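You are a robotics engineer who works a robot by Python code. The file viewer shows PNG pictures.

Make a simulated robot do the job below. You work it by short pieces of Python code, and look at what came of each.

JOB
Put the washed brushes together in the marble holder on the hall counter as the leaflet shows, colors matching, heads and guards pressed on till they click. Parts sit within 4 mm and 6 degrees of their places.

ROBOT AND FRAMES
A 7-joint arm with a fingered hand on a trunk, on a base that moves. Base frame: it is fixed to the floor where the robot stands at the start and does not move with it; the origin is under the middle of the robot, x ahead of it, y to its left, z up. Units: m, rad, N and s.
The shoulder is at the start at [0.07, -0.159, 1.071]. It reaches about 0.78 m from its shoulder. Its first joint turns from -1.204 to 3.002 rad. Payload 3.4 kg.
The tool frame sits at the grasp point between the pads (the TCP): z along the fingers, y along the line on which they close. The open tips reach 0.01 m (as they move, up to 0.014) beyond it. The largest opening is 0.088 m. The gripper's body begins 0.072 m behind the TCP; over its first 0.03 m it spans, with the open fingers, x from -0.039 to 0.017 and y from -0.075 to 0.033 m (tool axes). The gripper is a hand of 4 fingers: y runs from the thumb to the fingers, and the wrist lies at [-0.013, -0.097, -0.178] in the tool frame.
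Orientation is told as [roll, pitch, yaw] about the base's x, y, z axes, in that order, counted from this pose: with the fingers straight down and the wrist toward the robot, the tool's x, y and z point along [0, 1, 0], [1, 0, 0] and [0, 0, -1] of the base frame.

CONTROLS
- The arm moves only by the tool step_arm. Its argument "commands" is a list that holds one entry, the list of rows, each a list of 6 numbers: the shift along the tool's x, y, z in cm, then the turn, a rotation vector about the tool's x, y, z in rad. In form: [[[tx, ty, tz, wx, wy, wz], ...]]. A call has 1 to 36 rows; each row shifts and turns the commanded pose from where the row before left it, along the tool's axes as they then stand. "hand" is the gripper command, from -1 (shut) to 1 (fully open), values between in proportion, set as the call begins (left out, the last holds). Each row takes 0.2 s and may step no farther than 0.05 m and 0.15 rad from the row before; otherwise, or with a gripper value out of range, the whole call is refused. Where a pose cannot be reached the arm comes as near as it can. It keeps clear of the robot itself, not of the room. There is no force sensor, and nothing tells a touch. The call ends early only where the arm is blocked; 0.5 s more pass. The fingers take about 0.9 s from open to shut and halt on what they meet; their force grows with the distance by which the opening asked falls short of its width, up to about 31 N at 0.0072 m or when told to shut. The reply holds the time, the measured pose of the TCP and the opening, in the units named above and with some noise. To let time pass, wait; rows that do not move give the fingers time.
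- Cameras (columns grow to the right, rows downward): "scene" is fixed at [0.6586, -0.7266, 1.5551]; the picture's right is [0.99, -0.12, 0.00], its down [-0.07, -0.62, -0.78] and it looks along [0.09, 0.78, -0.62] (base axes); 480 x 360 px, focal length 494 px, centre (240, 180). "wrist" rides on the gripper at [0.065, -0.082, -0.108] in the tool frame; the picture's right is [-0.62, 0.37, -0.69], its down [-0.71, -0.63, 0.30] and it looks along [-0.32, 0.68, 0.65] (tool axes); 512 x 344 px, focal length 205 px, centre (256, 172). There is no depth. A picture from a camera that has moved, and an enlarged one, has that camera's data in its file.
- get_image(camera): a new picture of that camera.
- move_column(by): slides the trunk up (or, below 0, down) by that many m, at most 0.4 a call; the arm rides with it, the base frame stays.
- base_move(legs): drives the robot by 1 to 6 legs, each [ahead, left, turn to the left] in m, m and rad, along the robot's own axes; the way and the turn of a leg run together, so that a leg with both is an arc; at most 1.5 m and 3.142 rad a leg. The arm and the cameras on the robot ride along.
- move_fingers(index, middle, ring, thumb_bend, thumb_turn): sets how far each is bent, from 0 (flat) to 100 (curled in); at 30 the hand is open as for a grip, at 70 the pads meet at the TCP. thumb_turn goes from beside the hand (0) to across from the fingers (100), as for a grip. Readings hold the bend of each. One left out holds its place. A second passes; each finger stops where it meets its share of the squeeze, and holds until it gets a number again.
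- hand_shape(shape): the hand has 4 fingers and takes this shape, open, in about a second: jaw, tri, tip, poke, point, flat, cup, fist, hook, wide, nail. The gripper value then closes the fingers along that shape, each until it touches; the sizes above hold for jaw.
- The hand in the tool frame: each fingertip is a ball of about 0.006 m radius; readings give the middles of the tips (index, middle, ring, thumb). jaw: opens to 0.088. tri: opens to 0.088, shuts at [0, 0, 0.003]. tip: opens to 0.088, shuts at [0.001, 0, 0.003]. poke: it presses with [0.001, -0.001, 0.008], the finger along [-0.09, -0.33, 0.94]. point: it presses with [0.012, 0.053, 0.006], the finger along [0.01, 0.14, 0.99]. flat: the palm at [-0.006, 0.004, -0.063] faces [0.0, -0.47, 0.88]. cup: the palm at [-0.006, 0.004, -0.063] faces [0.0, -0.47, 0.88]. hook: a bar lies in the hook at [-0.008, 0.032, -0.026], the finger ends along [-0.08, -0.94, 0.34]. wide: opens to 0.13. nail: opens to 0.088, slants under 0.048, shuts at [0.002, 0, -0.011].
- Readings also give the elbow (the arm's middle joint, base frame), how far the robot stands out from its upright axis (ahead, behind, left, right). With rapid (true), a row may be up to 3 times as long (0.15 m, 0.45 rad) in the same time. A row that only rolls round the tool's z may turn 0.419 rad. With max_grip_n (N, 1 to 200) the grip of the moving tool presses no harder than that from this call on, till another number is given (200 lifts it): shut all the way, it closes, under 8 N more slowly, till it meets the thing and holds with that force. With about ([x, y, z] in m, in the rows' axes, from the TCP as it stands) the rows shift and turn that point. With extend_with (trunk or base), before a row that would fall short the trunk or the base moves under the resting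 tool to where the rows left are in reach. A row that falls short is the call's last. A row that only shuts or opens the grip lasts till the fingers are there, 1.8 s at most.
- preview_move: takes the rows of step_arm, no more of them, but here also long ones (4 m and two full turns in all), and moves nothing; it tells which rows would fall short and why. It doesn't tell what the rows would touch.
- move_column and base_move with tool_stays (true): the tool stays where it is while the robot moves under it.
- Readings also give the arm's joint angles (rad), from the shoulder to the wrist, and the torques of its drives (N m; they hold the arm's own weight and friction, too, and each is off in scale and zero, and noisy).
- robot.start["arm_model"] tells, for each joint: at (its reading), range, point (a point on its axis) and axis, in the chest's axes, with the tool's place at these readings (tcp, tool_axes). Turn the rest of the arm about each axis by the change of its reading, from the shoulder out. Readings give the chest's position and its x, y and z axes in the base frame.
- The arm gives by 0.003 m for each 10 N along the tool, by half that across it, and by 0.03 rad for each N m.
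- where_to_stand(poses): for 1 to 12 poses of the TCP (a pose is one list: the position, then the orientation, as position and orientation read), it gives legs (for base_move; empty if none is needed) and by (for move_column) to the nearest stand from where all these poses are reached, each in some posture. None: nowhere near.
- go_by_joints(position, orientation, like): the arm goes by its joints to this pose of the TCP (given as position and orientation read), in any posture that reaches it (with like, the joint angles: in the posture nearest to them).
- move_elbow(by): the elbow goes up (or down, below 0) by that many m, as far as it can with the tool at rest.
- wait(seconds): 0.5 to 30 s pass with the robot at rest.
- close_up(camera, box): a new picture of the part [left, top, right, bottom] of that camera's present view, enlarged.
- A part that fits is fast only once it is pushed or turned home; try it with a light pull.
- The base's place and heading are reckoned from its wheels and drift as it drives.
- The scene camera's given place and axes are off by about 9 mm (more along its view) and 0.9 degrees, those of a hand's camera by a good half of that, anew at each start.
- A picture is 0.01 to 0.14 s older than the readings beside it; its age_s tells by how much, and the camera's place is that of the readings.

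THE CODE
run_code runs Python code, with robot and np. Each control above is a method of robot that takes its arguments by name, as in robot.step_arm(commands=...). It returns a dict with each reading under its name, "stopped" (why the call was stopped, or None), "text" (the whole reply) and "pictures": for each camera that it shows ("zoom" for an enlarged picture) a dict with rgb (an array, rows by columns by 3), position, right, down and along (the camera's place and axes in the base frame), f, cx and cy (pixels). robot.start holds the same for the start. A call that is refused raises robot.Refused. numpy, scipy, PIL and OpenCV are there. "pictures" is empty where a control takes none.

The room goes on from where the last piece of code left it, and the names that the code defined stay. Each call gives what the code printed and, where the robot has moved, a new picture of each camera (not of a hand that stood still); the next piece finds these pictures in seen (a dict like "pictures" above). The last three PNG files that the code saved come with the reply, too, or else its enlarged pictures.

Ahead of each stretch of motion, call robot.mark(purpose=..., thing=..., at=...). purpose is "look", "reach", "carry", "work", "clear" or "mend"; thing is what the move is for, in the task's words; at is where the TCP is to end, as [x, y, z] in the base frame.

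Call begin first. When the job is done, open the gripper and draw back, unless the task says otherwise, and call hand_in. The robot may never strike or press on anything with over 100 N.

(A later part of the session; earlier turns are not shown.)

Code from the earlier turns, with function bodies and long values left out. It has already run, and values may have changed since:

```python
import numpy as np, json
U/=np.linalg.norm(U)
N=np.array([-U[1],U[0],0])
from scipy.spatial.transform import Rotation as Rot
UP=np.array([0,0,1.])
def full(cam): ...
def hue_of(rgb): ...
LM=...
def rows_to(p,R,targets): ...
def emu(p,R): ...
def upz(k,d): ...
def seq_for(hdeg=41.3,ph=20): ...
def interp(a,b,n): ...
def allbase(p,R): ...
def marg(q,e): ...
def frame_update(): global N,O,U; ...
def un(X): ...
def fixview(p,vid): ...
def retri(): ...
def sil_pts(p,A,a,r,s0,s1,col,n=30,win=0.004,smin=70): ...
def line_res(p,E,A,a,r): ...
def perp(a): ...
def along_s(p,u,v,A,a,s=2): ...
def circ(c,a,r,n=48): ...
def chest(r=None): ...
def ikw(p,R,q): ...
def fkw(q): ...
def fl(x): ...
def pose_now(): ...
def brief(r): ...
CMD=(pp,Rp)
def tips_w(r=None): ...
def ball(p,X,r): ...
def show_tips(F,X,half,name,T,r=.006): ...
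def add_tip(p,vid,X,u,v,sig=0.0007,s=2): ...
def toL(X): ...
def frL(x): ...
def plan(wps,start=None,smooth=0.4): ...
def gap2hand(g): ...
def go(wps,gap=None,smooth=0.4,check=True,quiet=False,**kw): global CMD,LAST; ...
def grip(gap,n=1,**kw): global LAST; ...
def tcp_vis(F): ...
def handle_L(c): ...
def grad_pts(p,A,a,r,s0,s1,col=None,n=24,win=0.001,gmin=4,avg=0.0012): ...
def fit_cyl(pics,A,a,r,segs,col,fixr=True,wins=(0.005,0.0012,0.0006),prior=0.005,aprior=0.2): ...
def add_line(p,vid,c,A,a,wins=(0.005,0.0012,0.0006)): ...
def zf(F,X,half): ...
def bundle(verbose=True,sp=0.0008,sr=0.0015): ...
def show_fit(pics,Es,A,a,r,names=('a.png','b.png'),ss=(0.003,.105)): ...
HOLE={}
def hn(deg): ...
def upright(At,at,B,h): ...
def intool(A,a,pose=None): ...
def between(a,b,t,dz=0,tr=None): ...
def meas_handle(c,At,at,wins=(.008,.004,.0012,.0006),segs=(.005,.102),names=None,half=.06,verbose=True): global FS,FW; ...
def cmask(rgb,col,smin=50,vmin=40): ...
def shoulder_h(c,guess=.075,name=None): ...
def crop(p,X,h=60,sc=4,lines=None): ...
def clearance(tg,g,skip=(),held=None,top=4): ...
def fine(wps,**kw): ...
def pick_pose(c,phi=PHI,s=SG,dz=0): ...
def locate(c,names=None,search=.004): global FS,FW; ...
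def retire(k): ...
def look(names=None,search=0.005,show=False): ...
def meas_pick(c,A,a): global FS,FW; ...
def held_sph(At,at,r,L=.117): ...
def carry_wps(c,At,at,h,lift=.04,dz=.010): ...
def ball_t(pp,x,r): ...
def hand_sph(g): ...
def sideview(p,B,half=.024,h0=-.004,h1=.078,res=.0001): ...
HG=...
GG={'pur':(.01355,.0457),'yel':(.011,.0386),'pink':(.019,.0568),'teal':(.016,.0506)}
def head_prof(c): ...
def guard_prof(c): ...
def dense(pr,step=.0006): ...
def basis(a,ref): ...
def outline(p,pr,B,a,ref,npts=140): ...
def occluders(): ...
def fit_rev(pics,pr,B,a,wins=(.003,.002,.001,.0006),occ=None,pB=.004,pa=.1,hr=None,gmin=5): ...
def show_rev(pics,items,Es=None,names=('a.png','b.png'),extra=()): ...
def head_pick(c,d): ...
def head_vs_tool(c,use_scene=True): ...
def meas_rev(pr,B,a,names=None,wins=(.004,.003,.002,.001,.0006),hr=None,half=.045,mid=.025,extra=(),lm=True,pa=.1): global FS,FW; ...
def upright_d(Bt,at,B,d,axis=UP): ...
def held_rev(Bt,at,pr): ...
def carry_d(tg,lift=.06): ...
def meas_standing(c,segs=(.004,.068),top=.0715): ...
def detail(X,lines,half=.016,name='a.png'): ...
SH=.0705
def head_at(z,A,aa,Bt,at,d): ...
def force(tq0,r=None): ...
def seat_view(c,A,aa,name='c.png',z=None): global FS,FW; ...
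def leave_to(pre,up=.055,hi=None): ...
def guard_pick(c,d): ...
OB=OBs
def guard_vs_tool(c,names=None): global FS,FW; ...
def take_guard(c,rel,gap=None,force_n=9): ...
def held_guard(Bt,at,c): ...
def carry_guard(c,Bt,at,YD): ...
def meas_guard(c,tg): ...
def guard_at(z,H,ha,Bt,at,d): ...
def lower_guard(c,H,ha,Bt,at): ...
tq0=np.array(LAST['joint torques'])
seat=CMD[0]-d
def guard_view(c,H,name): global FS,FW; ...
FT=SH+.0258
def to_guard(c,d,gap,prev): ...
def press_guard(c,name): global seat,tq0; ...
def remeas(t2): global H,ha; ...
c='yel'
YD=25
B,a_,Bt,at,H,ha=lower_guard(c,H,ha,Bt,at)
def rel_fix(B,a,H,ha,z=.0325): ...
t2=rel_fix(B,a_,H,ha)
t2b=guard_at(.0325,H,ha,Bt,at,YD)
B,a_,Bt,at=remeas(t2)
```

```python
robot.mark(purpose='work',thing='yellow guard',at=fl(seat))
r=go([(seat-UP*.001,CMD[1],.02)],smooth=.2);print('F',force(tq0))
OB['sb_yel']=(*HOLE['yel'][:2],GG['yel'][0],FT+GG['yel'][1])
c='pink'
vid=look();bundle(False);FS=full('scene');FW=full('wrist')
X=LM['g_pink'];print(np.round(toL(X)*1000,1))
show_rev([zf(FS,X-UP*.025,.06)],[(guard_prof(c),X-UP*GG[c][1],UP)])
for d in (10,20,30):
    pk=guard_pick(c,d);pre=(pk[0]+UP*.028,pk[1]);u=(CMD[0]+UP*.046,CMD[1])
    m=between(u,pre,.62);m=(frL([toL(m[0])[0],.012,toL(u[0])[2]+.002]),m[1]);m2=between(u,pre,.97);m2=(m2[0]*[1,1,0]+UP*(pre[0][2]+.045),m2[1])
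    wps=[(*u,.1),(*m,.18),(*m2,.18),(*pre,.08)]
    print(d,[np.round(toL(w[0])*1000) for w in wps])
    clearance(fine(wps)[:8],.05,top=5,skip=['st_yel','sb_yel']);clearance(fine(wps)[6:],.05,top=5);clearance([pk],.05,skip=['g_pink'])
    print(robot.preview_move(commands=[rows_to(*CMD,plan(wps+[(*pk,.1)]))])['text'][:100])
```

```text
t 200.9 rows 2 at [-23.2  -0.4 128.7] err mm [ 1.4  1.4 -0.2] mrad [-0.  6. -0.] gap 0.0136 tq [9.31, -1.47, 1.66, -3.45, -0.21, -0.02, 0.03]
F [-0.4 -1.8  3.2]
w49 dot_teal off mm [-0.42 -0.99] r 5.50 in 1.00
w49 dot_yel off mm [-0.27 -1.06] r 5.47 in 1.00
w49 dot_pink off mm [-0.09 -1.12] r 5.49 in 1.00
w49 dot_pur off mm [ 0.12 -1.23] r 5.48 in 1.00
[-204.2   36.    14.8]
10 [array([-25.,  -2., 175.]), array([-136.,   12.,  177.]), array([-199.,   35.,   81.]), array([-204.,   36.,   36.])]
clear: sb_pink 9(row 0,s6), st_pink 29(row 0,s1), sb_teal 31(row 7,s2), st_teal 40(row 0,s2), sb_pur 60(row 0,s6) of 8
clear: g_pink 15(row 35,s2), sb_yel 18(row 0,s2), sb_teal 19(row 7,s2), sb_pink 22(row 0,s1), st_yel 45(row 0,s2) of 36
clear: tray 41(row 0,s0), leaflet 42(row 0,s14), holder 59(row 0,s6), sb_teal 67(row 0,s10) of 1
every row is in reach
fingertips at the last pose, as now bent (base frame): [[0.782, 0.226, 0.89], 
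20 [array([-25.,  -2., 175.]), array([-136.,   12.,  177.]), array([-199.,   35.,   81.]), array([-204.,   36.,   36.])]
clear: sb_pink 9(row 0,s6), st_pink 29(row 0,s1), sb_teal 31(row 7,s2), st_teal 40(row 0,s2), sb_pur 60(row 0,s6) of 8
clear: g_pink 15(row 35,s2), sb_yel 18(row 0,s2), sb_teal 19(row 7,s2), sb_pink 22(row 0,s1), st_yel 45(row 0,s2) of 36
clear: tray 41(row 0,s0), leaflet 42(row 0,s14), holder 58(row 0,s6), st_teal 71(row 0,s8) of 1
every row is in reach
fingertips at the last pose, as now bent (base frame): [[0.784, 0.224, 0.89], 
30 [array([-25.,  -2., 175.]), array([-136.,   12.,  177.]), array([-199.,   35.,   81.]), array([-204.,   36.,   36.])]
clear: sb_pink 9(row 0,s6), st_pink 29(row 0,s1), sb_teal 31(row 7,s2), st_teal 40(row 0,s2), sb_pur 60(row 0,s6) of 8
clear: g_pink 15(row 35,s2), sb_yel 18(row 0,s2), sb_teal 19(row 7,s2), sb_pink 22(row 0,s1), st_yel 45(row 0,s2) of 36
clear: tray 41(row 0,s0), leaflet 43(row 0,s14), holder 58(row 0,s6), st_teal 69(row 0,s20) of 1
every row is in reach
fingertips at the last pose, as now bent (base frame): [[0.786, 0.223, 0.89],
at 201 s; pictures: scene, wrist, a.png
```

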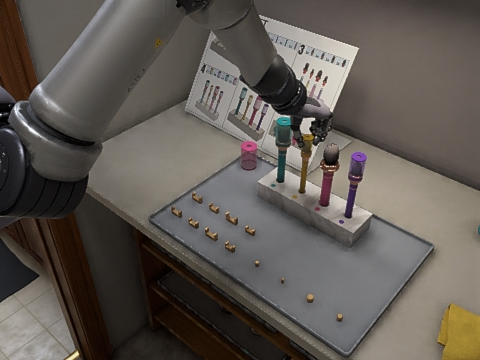

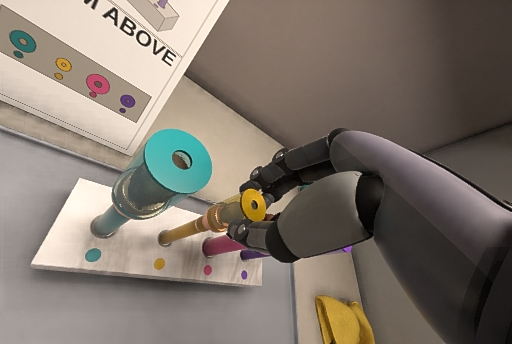

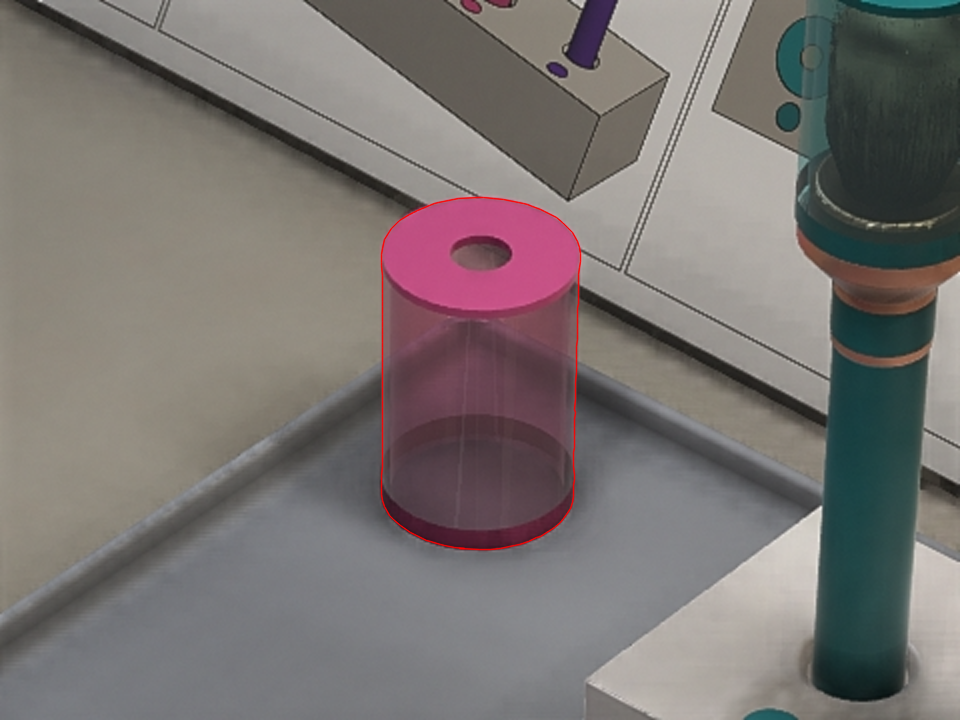

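```python
d=23
pk=guard_pick(c,d);pre=(pk[0]+UP*.028,pk[1]);u=(CMD[0]+UP*.046,CMD[1])
m=between(u,pre,.62);m=(frL([toL(m[0])[0],.012,toL(u[0])[2]+.002]),m[1]);m2=between(u,pre,.97);m2=(m2[0]*[1,1,0]+UP*(pre[0][2]+.045),m2[1])
wps=[(*u,.1),(*m,.18),(*m2,.18),(*pre,.08)]
robot.mark(purpose='clear',thing='yellow guard',at=fl(u[0]))
r=grip(.036)
robot.mark(purpose='reach',thing='pink guard',at=fl(pk[0]))
r=go(wps,gap=.052)
rel=guard_vs_tool(c)
```

```text
t 202.2 gap 0.0343 bend [54.0, 54.0, 96.0, 54.0, 100.0] tips [[0.0076, 0.0228, 0.004], [-0.008, 0.024, 0.0029], [-0.0212, -0.0057, -0.0475], [-0.0003, -0.0251, 0.0032]] None
t 205.9 rows 14 at [-203.9   37.4   34.9] err mm [ 0.3  1.4 -0.9] mrad [-1.  1.  2.] gap 0.0523 tq [12.96, 1.97, 0.84, -3.51, -0.24, 0.01, -0.03]
w50 dot_teal off mm [-0.11 -1.3 ] r 5.46 in 1.00
w50 dot_yel off mm [-0.03 -1.54] r 5.36 in 1.00
w50 dot_pink off mm [ 0.06 -1.8 ] r 5.45 in 1.00
w50 dot_pur off mm [ 0.15 -2.07] r 5.42 in 1.00
w50 g_pink not found None
guard top from tool: vis [  2.   -0.7 -19.1] read [ -0.3  -1.4 -20.1] cmd [  0.  -0. -21.]
at 206 s; pictures: scene, wrist, a.png, b.png
```

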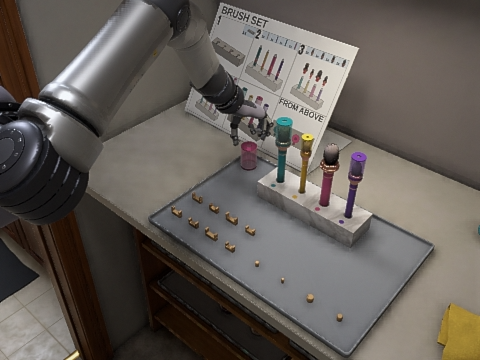

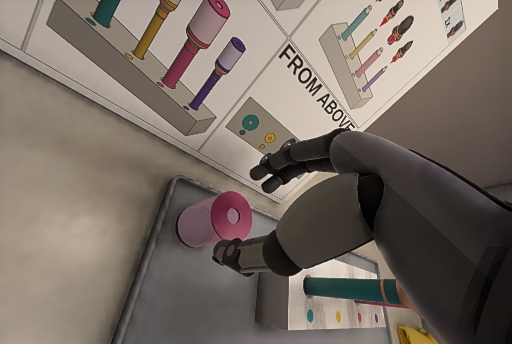

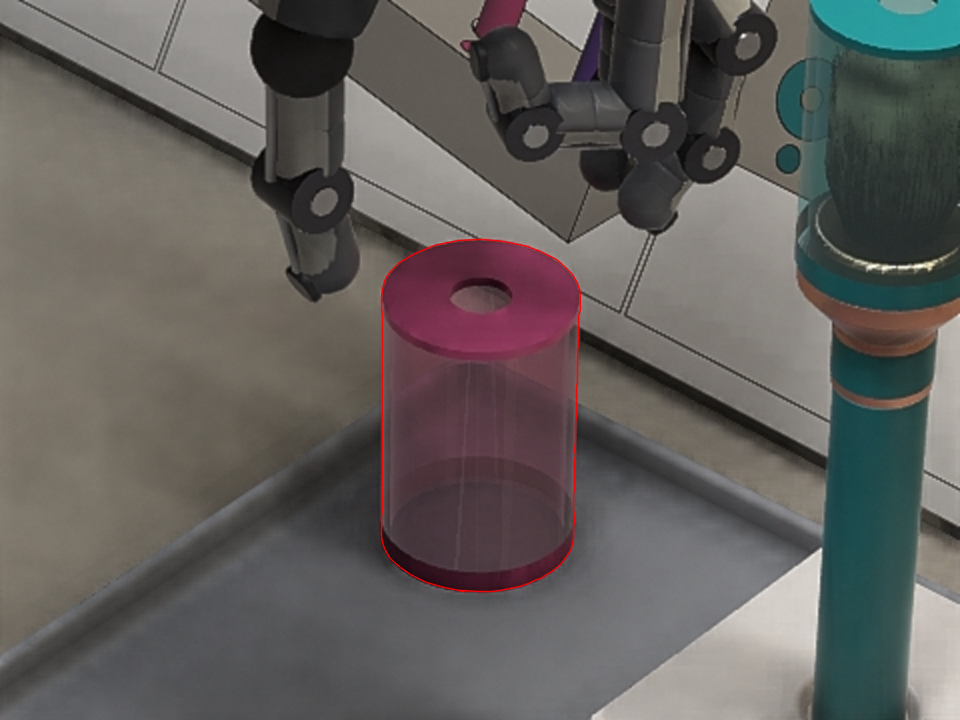

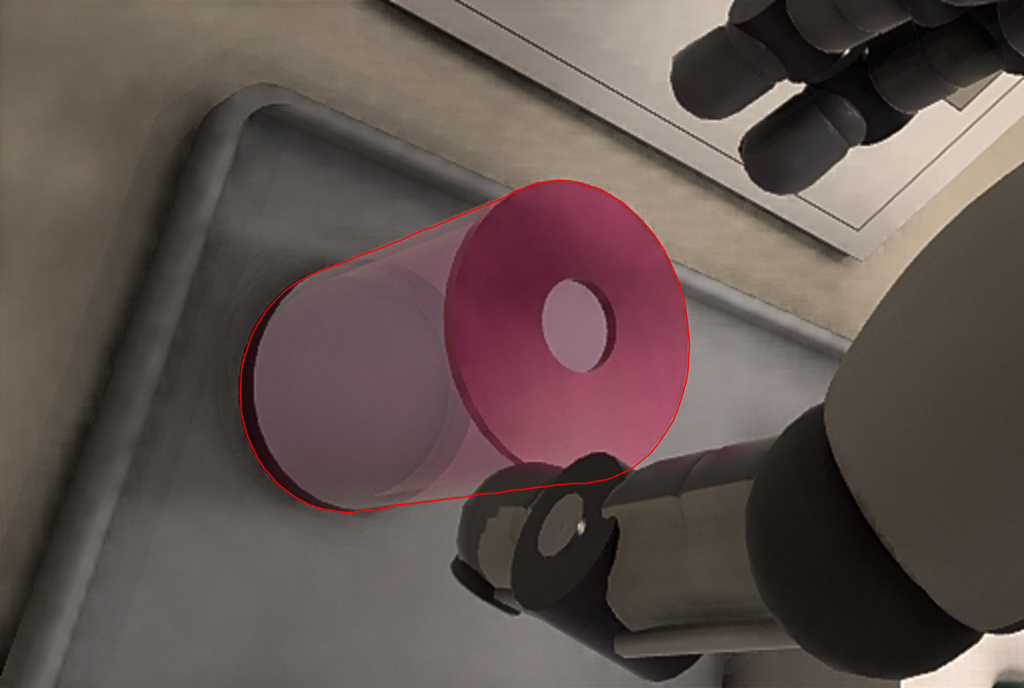

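```python
B,a_,Bt,at,pics=take_guard(c,rel,gap=None,force_n=9)
```

```text
t 207.5 rows 6 at [-203.    35.6    9.1] err mm [-0.1  0.2 -0.2] mrad [-1.  1.  2.] gap 0.0523 tq [12.23, 1.05, 0.6, -3.34, -0.27, 0.01, 0.04]
t 208.9 gap 0.0317 bend [57.0, 57.0, 97.0, 54.0, 100.0] tips [[0.007, 0.02, 0.0037], [-0.008, 0.0207, 0.0033], [-0.0212, -0.0061, -0.0487], [-0.0001, -0.0238, 0.002]] None
w51 dot_teal off mm [-0.22 -1.42] r 5.44 in 1.00
w51 dot_yel off mm [-0.17 -1.48] r 5.32 in 1.00
w51 dot_pink off mm [-0.03 -1.63] r 5.42 in 1.00
w51 dot_pur off mm [ 0.06 -1.72] r 5.41 in 1.00
base [-203.61   34.34  -41.39] lean [-0.52  0.27] [(76, 102), (93, 106)] in tool [ 0.24 -1.39 50.68] [ 0.01   0.001 -1.   ]
at 209 s; pictures: scene, wrist, a.png, b.png
```

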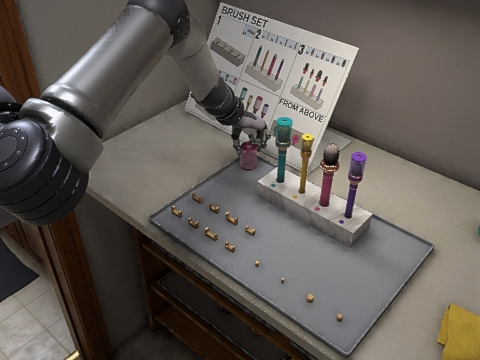

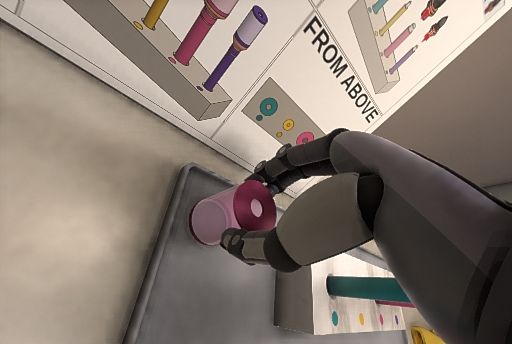

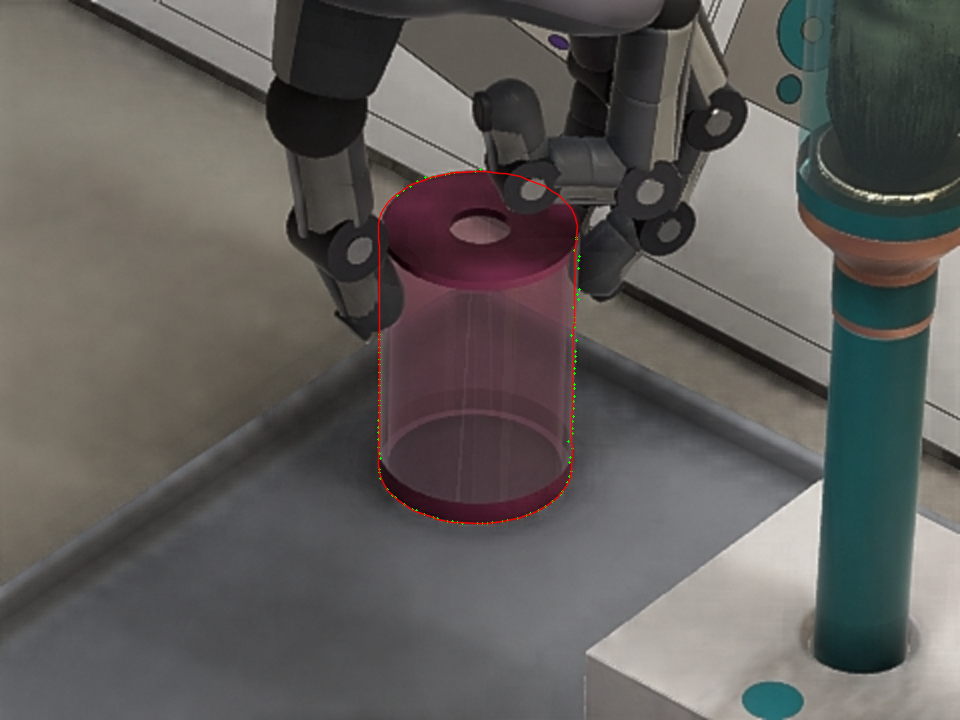

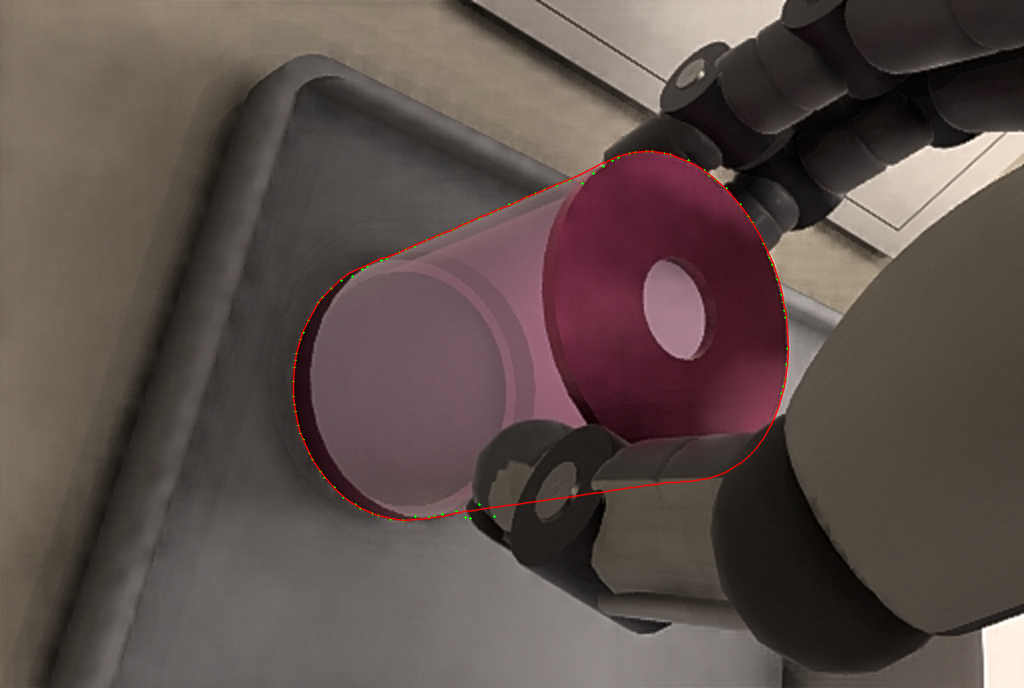

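```python
YD=23
top=SH+.0013+HG[c]['top'];tg=upright_d(Bt,at,frL(HOLE[c])+UP*(top+.007),YD);lt=toL(tg[0]);print(lt)
def w_(u,n,z,t): return frL([u,n,z]),between(CMD,tg,t)[1]
wps=[(CMD[0]+UP*.04,CMD[1],.11),(*w_(-.175,.02,.17,.3),.19),(*w_(-.125,.008,.22,.6),.19),(*w_(-.04,0,.222,.9),.19),(*w_(lt[0]-.003,lt[1],lt[2]+.013,1),.15),(*tg,.06)]
clearance(fine(wps)[3:],.032,held=held_guard(Bt,at,c),skip=['sb_'+c],top=6)
clearance(fine(wps)[3:],.032,held=np.vstack([held_guard(Bt,at,c),[np.r_[Bt+.019*np.array([np.cos(t),np.sin(t),0]),.001] for t in np.arange(12)*np.pi/6]]),top=6)
fin=upright_d(Bt,at,frL(HOLE[c])+UP*(FT-.002),YD);clearance([fin],.05,skip=['sb_'+c,'st_'+c])
print(robot.preview_move(commands=[rows_to(*CMD,plan(wps+[(*fin,.1)]))])['text'][:200])
```

```text
[0.0292 0.0009 0.2005]
clear: tray 7(row 0,s21), sb_teal 16(row 22,s21), sb_pur 27(row 41,s21), sb_yel 28(row 31,s21), st_pink 44(row 41,s21), leaflet 47(row 0,s21) of 42
clear: sb_pink 3(row 41,s21), tray 7(row 0,s21), sb_teal 16(row 21,s29), sb_pur 24(row 41,s28), sb_yel 28(row 31,s21), leaflet 43(row 0,s25) of 42
clear: sb_pur 23(row 0,s6), sb_yel 36(row 0,s2), st_pur 45(row 0,s1), st_yel 52(row 0,s2) of 1
every row is in reach
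fingertips at the last pose, as now bent (base frame): [[0.926, 0.033, 1.027], [0.932, 0.019, 1.027], [0.911, -0.003, 1.079], [0.887, 0.011, 1.028]]
at 209 s; pictures: scene, wrist
```

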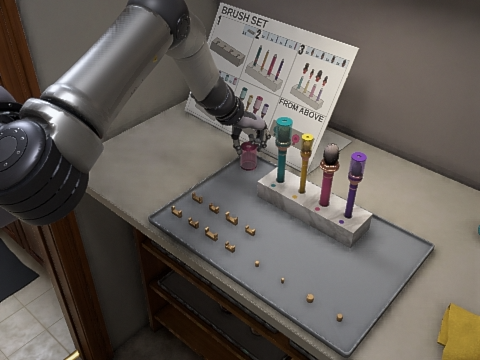

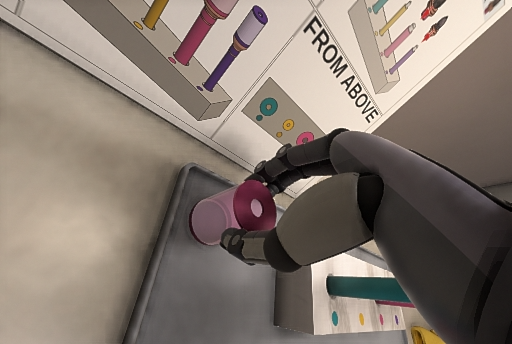

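```python
robot.mark(purpose='carry',thing='pink guard',at=fl(tg[0]))
r=go(wps)
B,a_,Bt,at,H,ha=meas_guard(c,tg)
```

```text
t 213.1 rows 15 at [ 29.7   0.8 199.8] err mm [ 0.5 -0.2 -0.7] mrad [ 4. -2.  5.] gap 0.0286 tq [8.93, -4.17, 3.75, -3.91, -0.17, 0.27, 0.04]
w52 dot_teal off mm [ 0.94 -0.56] r 5.48 in 1.00
w52 dot_yel off mm [ 0.92 -0.55] r 5.47 in 1.00
w52 dot_pink off mm [ 0.9  -0.53] r 5.47 in 1.00
w52 dot_pur off mm [ 0.88 -0.55] r 5.47 in 1.00
base [ 29.51   0.26 150.14] lean [0.17 0.29] [(72, 109), (92, 102)] in tool [-1.07 -0.53 50.34] [ 0.009  0.007 -1.   ]
head off nominal [-0.48  0.07  0.3 ] lean [-0.08  0.36] [(67, 87), (62, 96)] | guard base off seat axis [ 2.06  0.03 51.04]
at 213 s; pictures: scene, wrist, a.png, b.png
```

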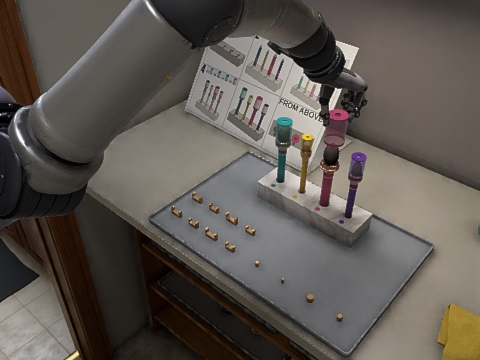

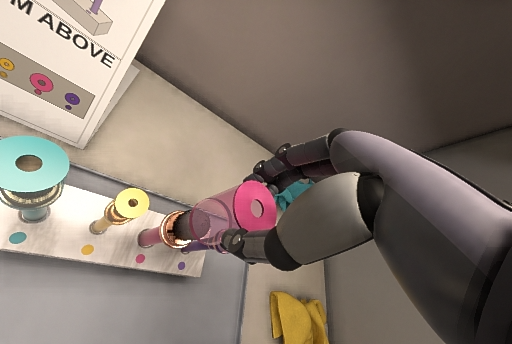

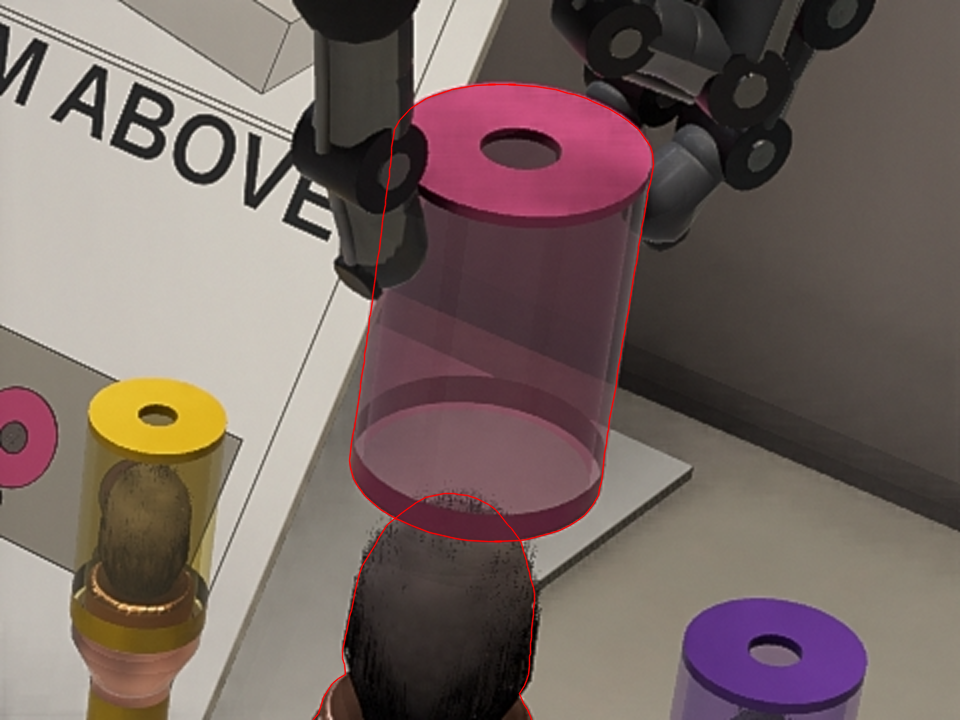

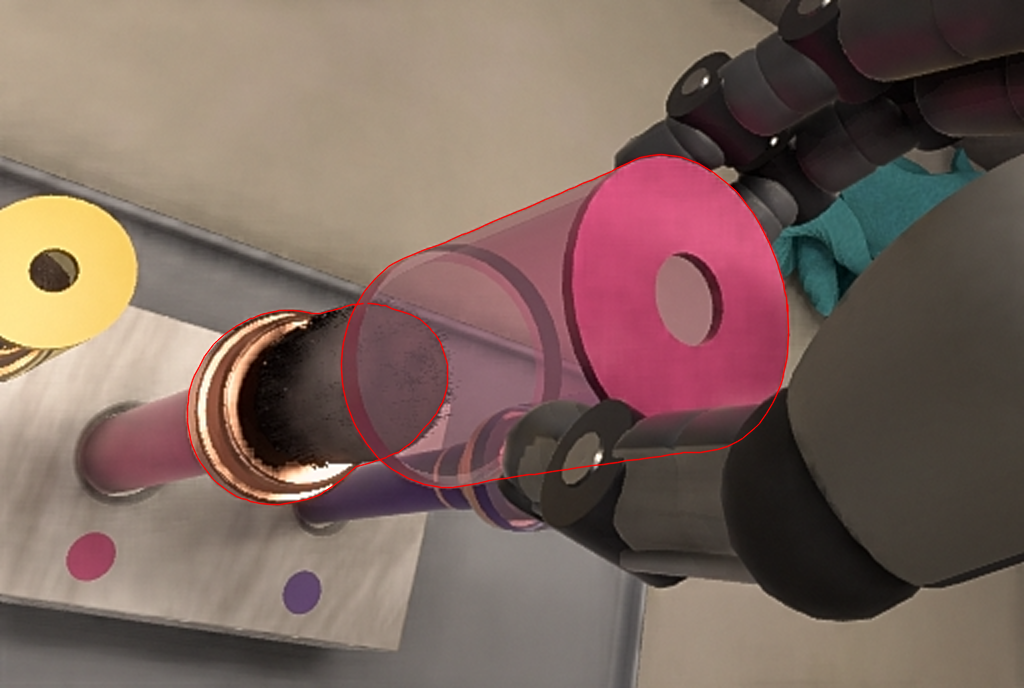

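```python
t2=guard_at(.033,H,ha,Bt,at,YD)
robot.mark(purpose='carry',thing='pink guard',at=fl(t2[0]))
B,a_,Bt,at,H,ha=lower_guard(c,H,ha,Bt,at)
```

```text
t 215.5 rows 10 at [ 27.    0.3 154.4] err mm [ 0.  -0.3 -1.1] mrad [ 1.  3. -3.] gap 0.0286 tq [9.71, -3.85, 2.77, -3.59, -0.22, 0.27, 0.01]
w53 dot_teal off mm [0.09 0.14] r 5.48 in 1.00
w53 dot_yel off mm [0.05 0.14] r 5.47 in 1.00
w53 dot_pink off mm [0.01 0.15] r 5.47 in 1.00
w53 dot_pur off mm [-0.07  0.19] r 5.47 in 1.00
base [ 26.65   1.16 105.4 ] lean [ 0.13 -0.01] [(65, 104), (93, 101)] in tool [ 0.04  0.01 50.05] [ 0.007  0.007 -1.   ]
head [(34, 42), (19, 45)] [-0.81  1.06 72.3 ] guard base from flange top [-0.79  0.77 10.11]
at 215 s; pictures: scene, wrist, a.png, b.png
```

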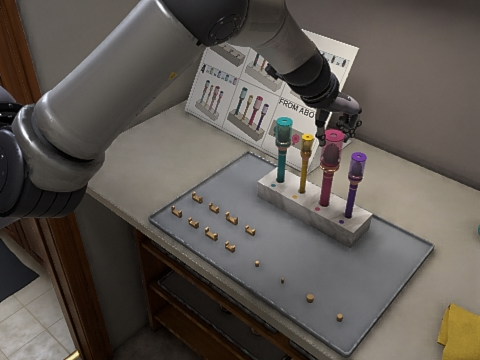

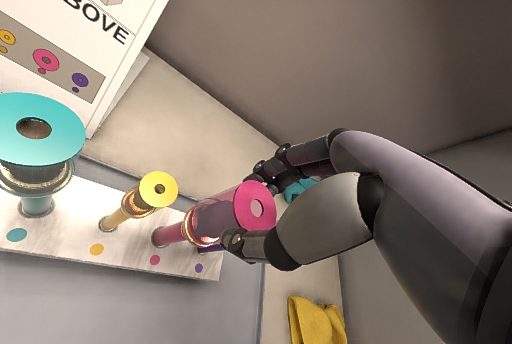

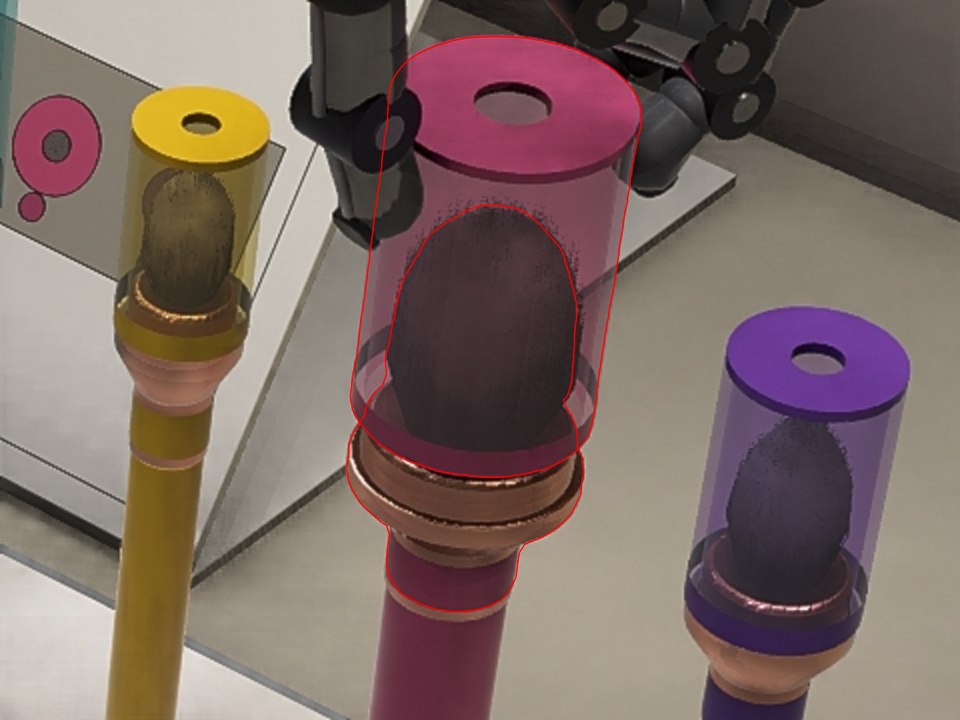

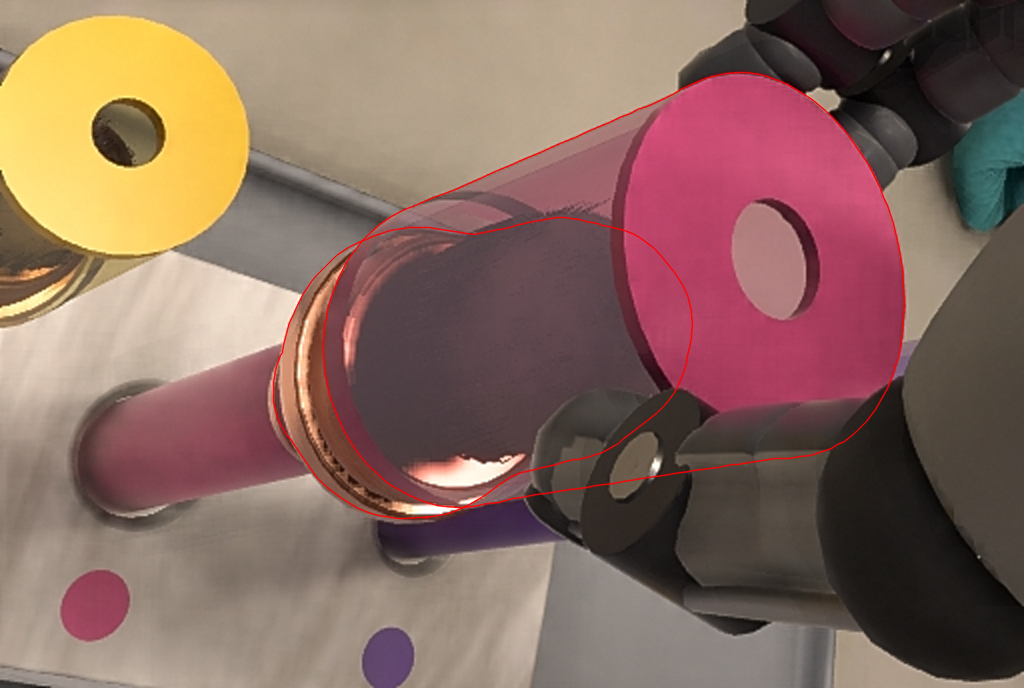

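```python
print(HOLE[c],toL(H),ha@np.c_[U,N,UP],toL(B))
press_guard('pink','pink guard')
```

```text
[0.028 0.    0.   ] [0.0272 0.0011 0.0723] [ 0.0116 -0.0291  0.9995] [0.0266 0.0012 0.1054]
t 217.5 rows 9 at [ 27.5   1.  144. ] err mm [-0.2  1.1  5.6] mrad [-8.  6. -6.] gap 0.031 tq [3.98, -2.01, 1.45, -1.25, 0.13, -0.17, -0.04]
[[0.0068, 0.0191, 0.0027], [-0.0081, 0.0204, 0.0031], [-0.0212, -0.0044, -0.0553], [0.001, -0.0247, 0.0022]] F [-0.6 -1.  10.7]
at 218 s; pictures: scene, wrist, c.png
```

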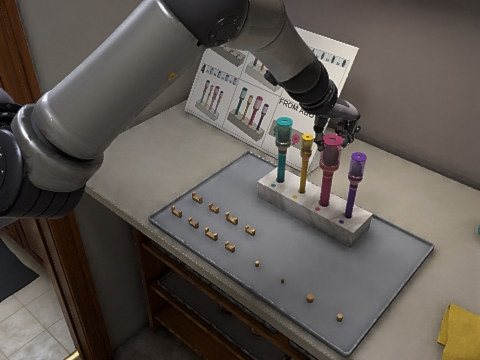

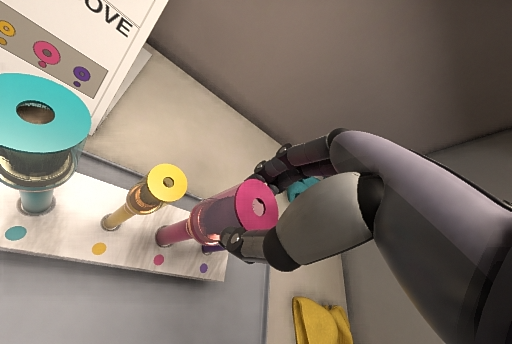

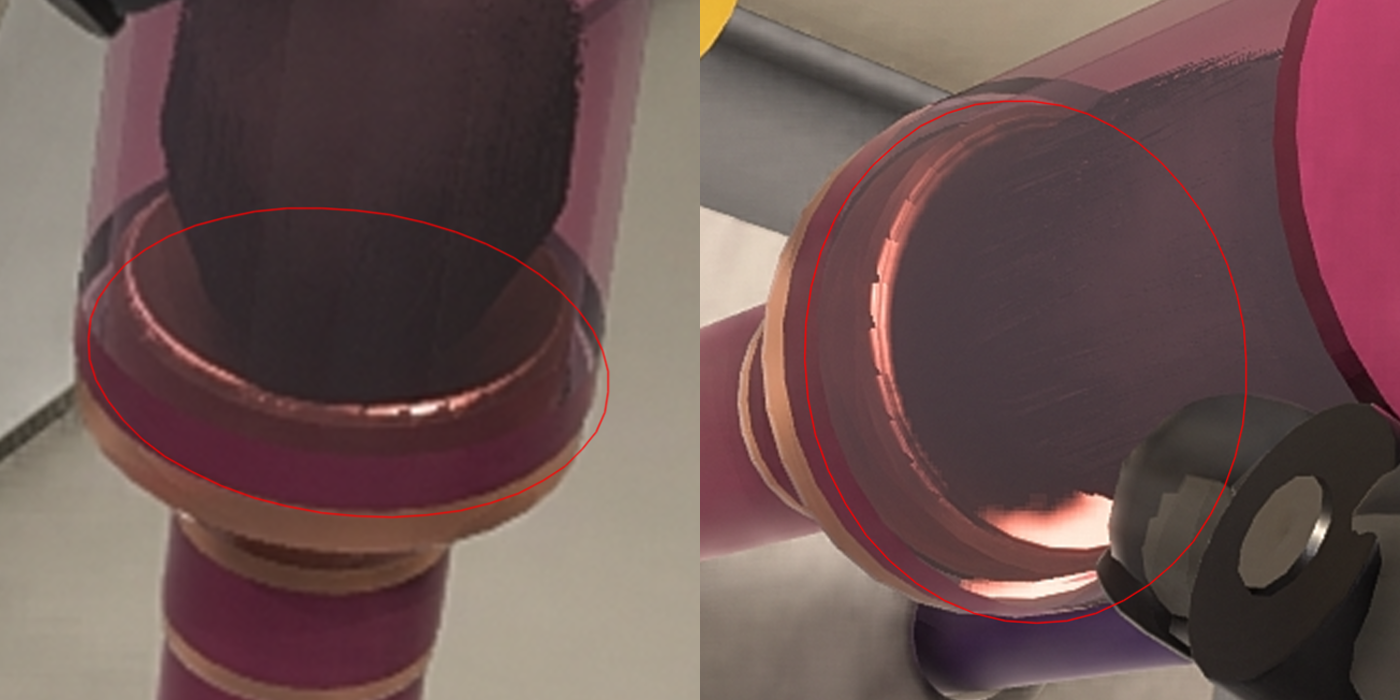

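```python
robot.mark(purpose='work',thing='pink guard',at=fl(seat+UP*.0035))
r=go([(seat+UP*.0035,CMD[1],.02)],smooth=.2);print('F',force(tq0));guard_view(c,H,'b.png')
```

```text
t 218.7 rows 4 at [ 27.9   0.5 146.9] err mm [ 0.1  0.7 -2. ] mrad [ 1.  3. -3.] gap 0.0292 tq [10.86, -3.68, 3.36, -3.8, -0.11, 0.17, -0.02]
F [ 0.6  2.8 -3.5]
at 219 s; pictures: scene, wrist, b.png
```

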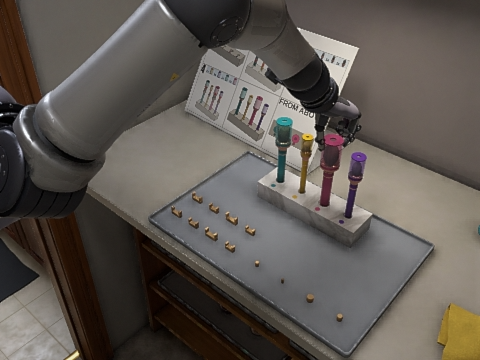

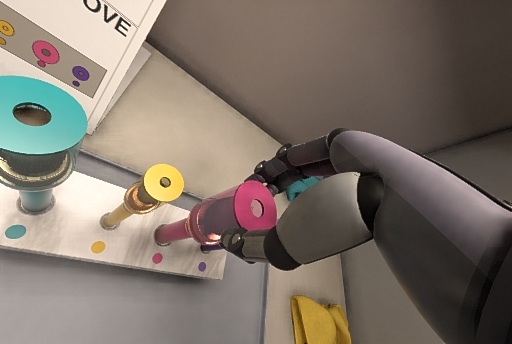

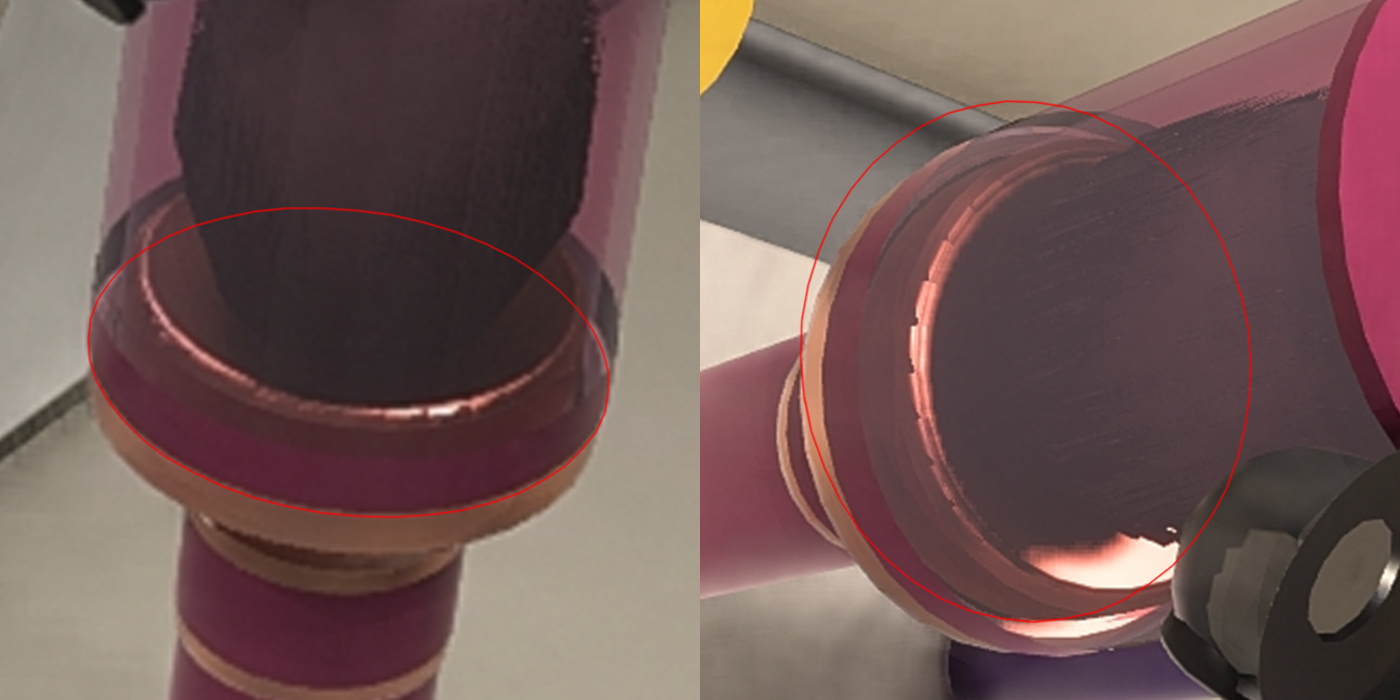

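```python
B2,a2,Bt2,at2,pics=meas_rev(guard_prof(c),H+ha*.023,UP.copy(),mid=.02,half=.045,wins=(.002,.001,.0006))
print(FT, np.round(toL(H+ha*.023)*1000,2))
```

```text
w54 dot_teal off mm [-0.11 -1.3 ] r 5.50 in 0.92
w54 dot_yel off mm [ 0.02 -1.37] r 5.49 in 1.00
w54 dot_pink off mm [ 0.18 -1.47] r 5.49 in 1.00
w54 dot_pur off mm [ 0.33 -1.58] r 5.50 in 1.00
base [27.61 -0.09 96.6 ] lean [ 0.17 -0.11] [(80, 110), (92, 104)] in tool [-0.36 -0.36 52.22] [ 0.006  0.006 -1.   ]
0.0963 [27.4   0.39 95.28]
at 219 s; pictures: a.png, b.png
```

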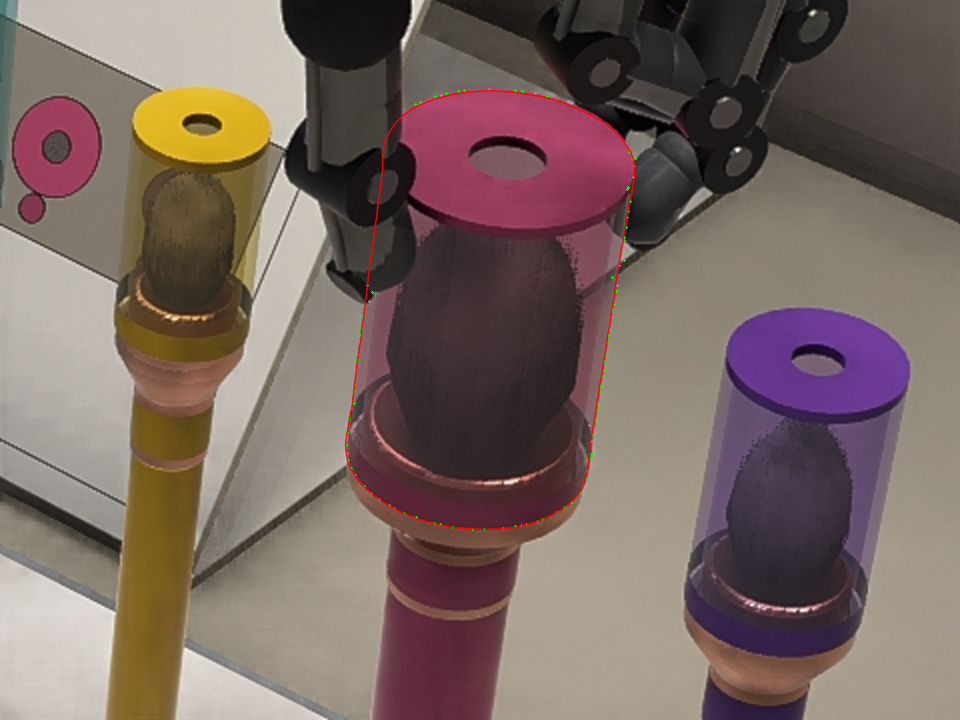

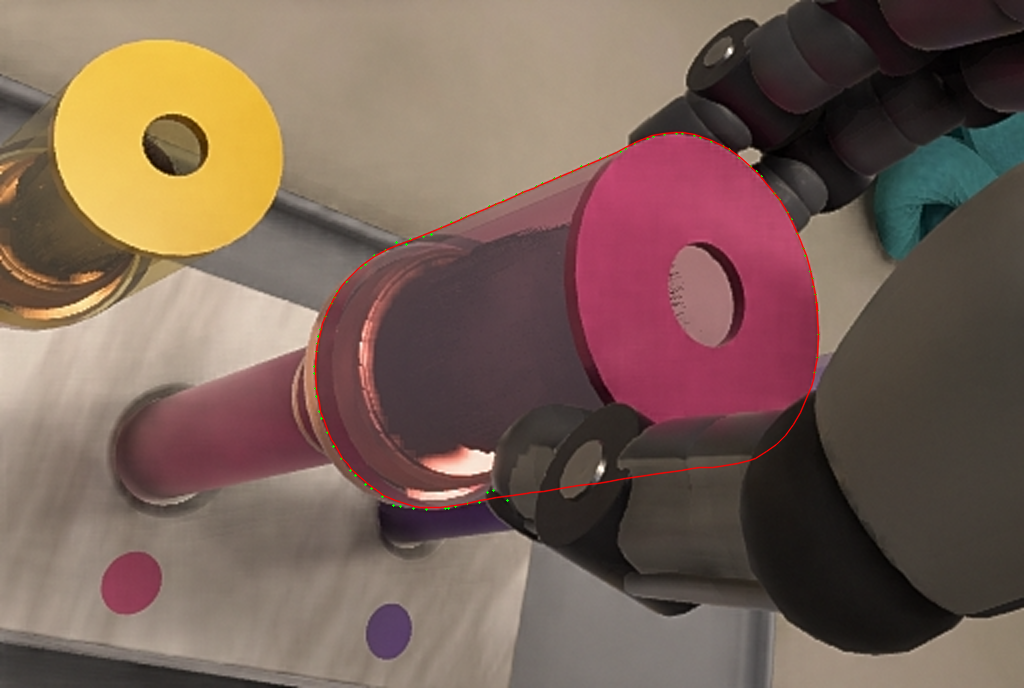

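```python
robot.mark(purpose='work',thing='pink guard',at=fl(seat+UP*.006))
r=go([(seat+UP*.006,CMD[1],.02)],smooth=.2);print('F',force(tq0));guard_view(c,H,'c.png')
```

```text
t 219.5 rows 2 at [ 27.8  -0.2 148.2] err mm [ 0.1 -0.1 -3.2] mrad [ 1.  4. -2.] gap 0.0291 tq [10.65, -3.41, 3.12, -3.84, -0.1, 0.15, -0.05]
F [ 0.2  2.4 -2.9]
at 220 s; pictures: scene, wrist, c.png
```

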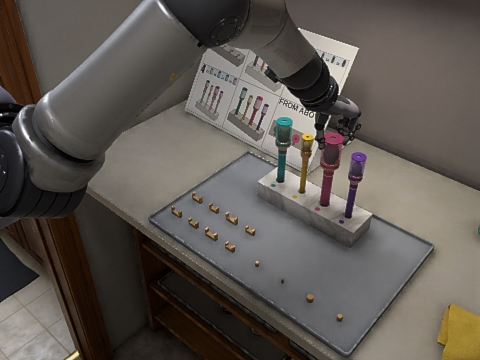

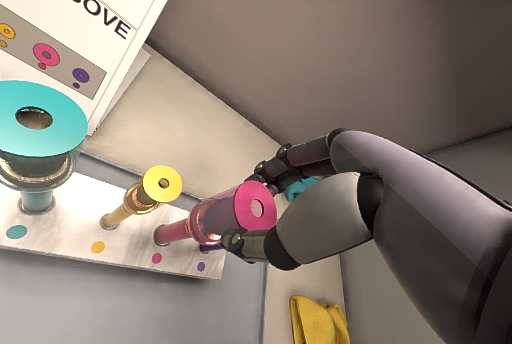

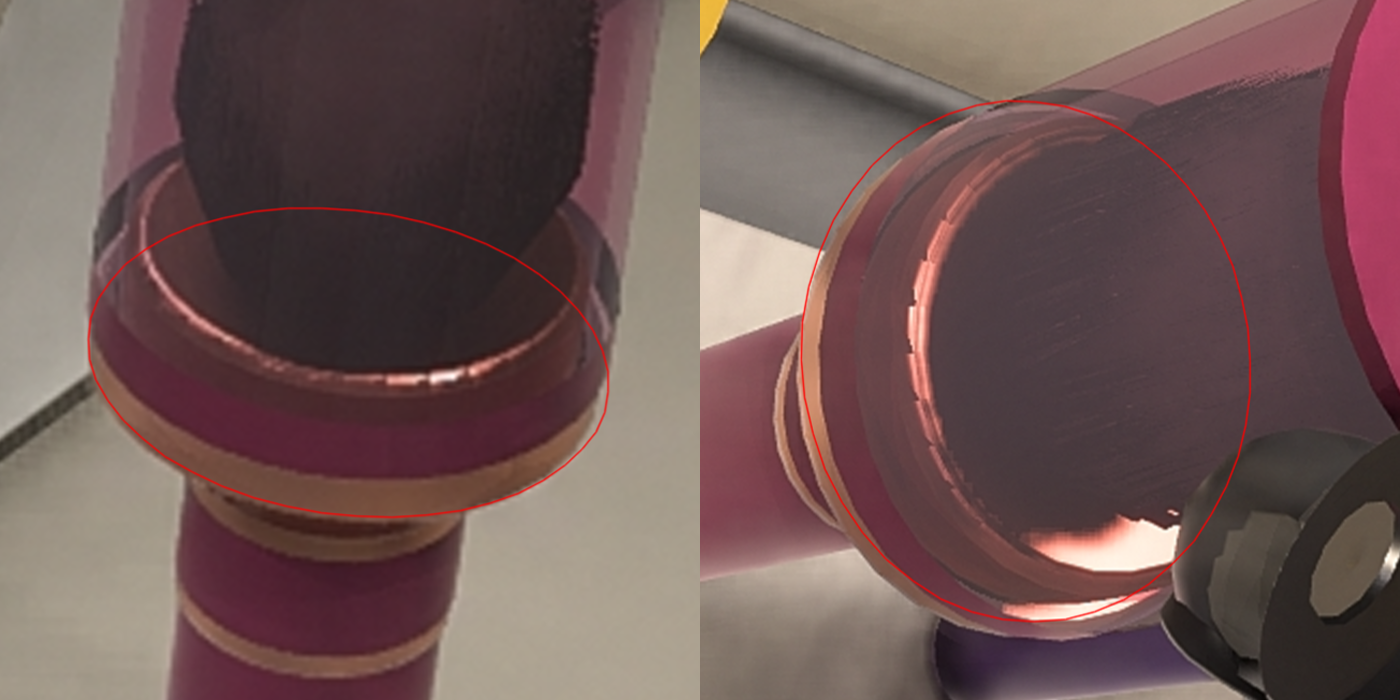

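```python
robot.mark(purpose='work',thing='pink guard',at=fl(seat))
r=go([(seat-UP*.0005,CMD[1],.02)],smooth=.2);print('F',force(tq0))
OB['sb_pink']=(*HOLE['pink'][:2],GG['pink'][0],FT+GG['pink'][1])
u=(CMD[0]+UP*.045,CMD[1]);e=(frL([-.01,-.13,.225]),CMD[1])
wps=[(*u,.09),(*e,.15)]
clearance(fine(wps)[:8],.052,skip=['sb_pink','st_pink']);m1=clearance(fine(wps)[7:],.052)
t=robot.preview_move(commands=[rows_to(*CMD,plan(wps))])['text'];print(t[:100])
if t.startswith('every') and m1>.008:
    robot.mark(purpose='clear',thing='pink guard',at=fl(e[0]))
    r=grip(.052)
    r=go(wps)
```

```text
t 220.4 rows 3 at [ 28.4   1.1 145.2] err mm [0.7 1.2 0.3] mrad [-1.  4. -2.] gap 0.0292 tq [8.5, -3.31, 2.28, -3.64, -0.16, 0.18, 0.03]
F [-0.8 -1.5  2.7]
clear: sb_pur 25(row 0,s6), sb_yel 36(row 0,s2), st_pur 47(row 0,s1), st_yel 53(row 0,s2) of 8
clear: sb_pink 14(row 0,s2), sb_pur 35(row 0,s1), sb_yel 47(row 0,s2), st_pink 62(row 0,s2) of 23
every row is in reach
fingertips at the last pose, as now bent (base frame): [[0.803, -0.029, 1.107]
t 221.7 gap 0.0531 bend [47.0, 47.0, 96.0, 45.0, 99.0] tips [[0.0084, 0.031, 0.0039], [-0.007, 0.0317, 0.002], [-0.0208, -0.006, -0.0478], [-0.0001, -0.0323, 0.0027]] None
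t 225.1 rows 10 at [  -9.7 -130.   223.6] err mm [ 0.3  0.  -1.4] mrad [ 1.  2. -2.] gap 0.0535 tq [4.74, -5.79, 4.92, -2.73, -0.44, 0.23, 0.03]
at 225 s; pictures: scene, wrist
```

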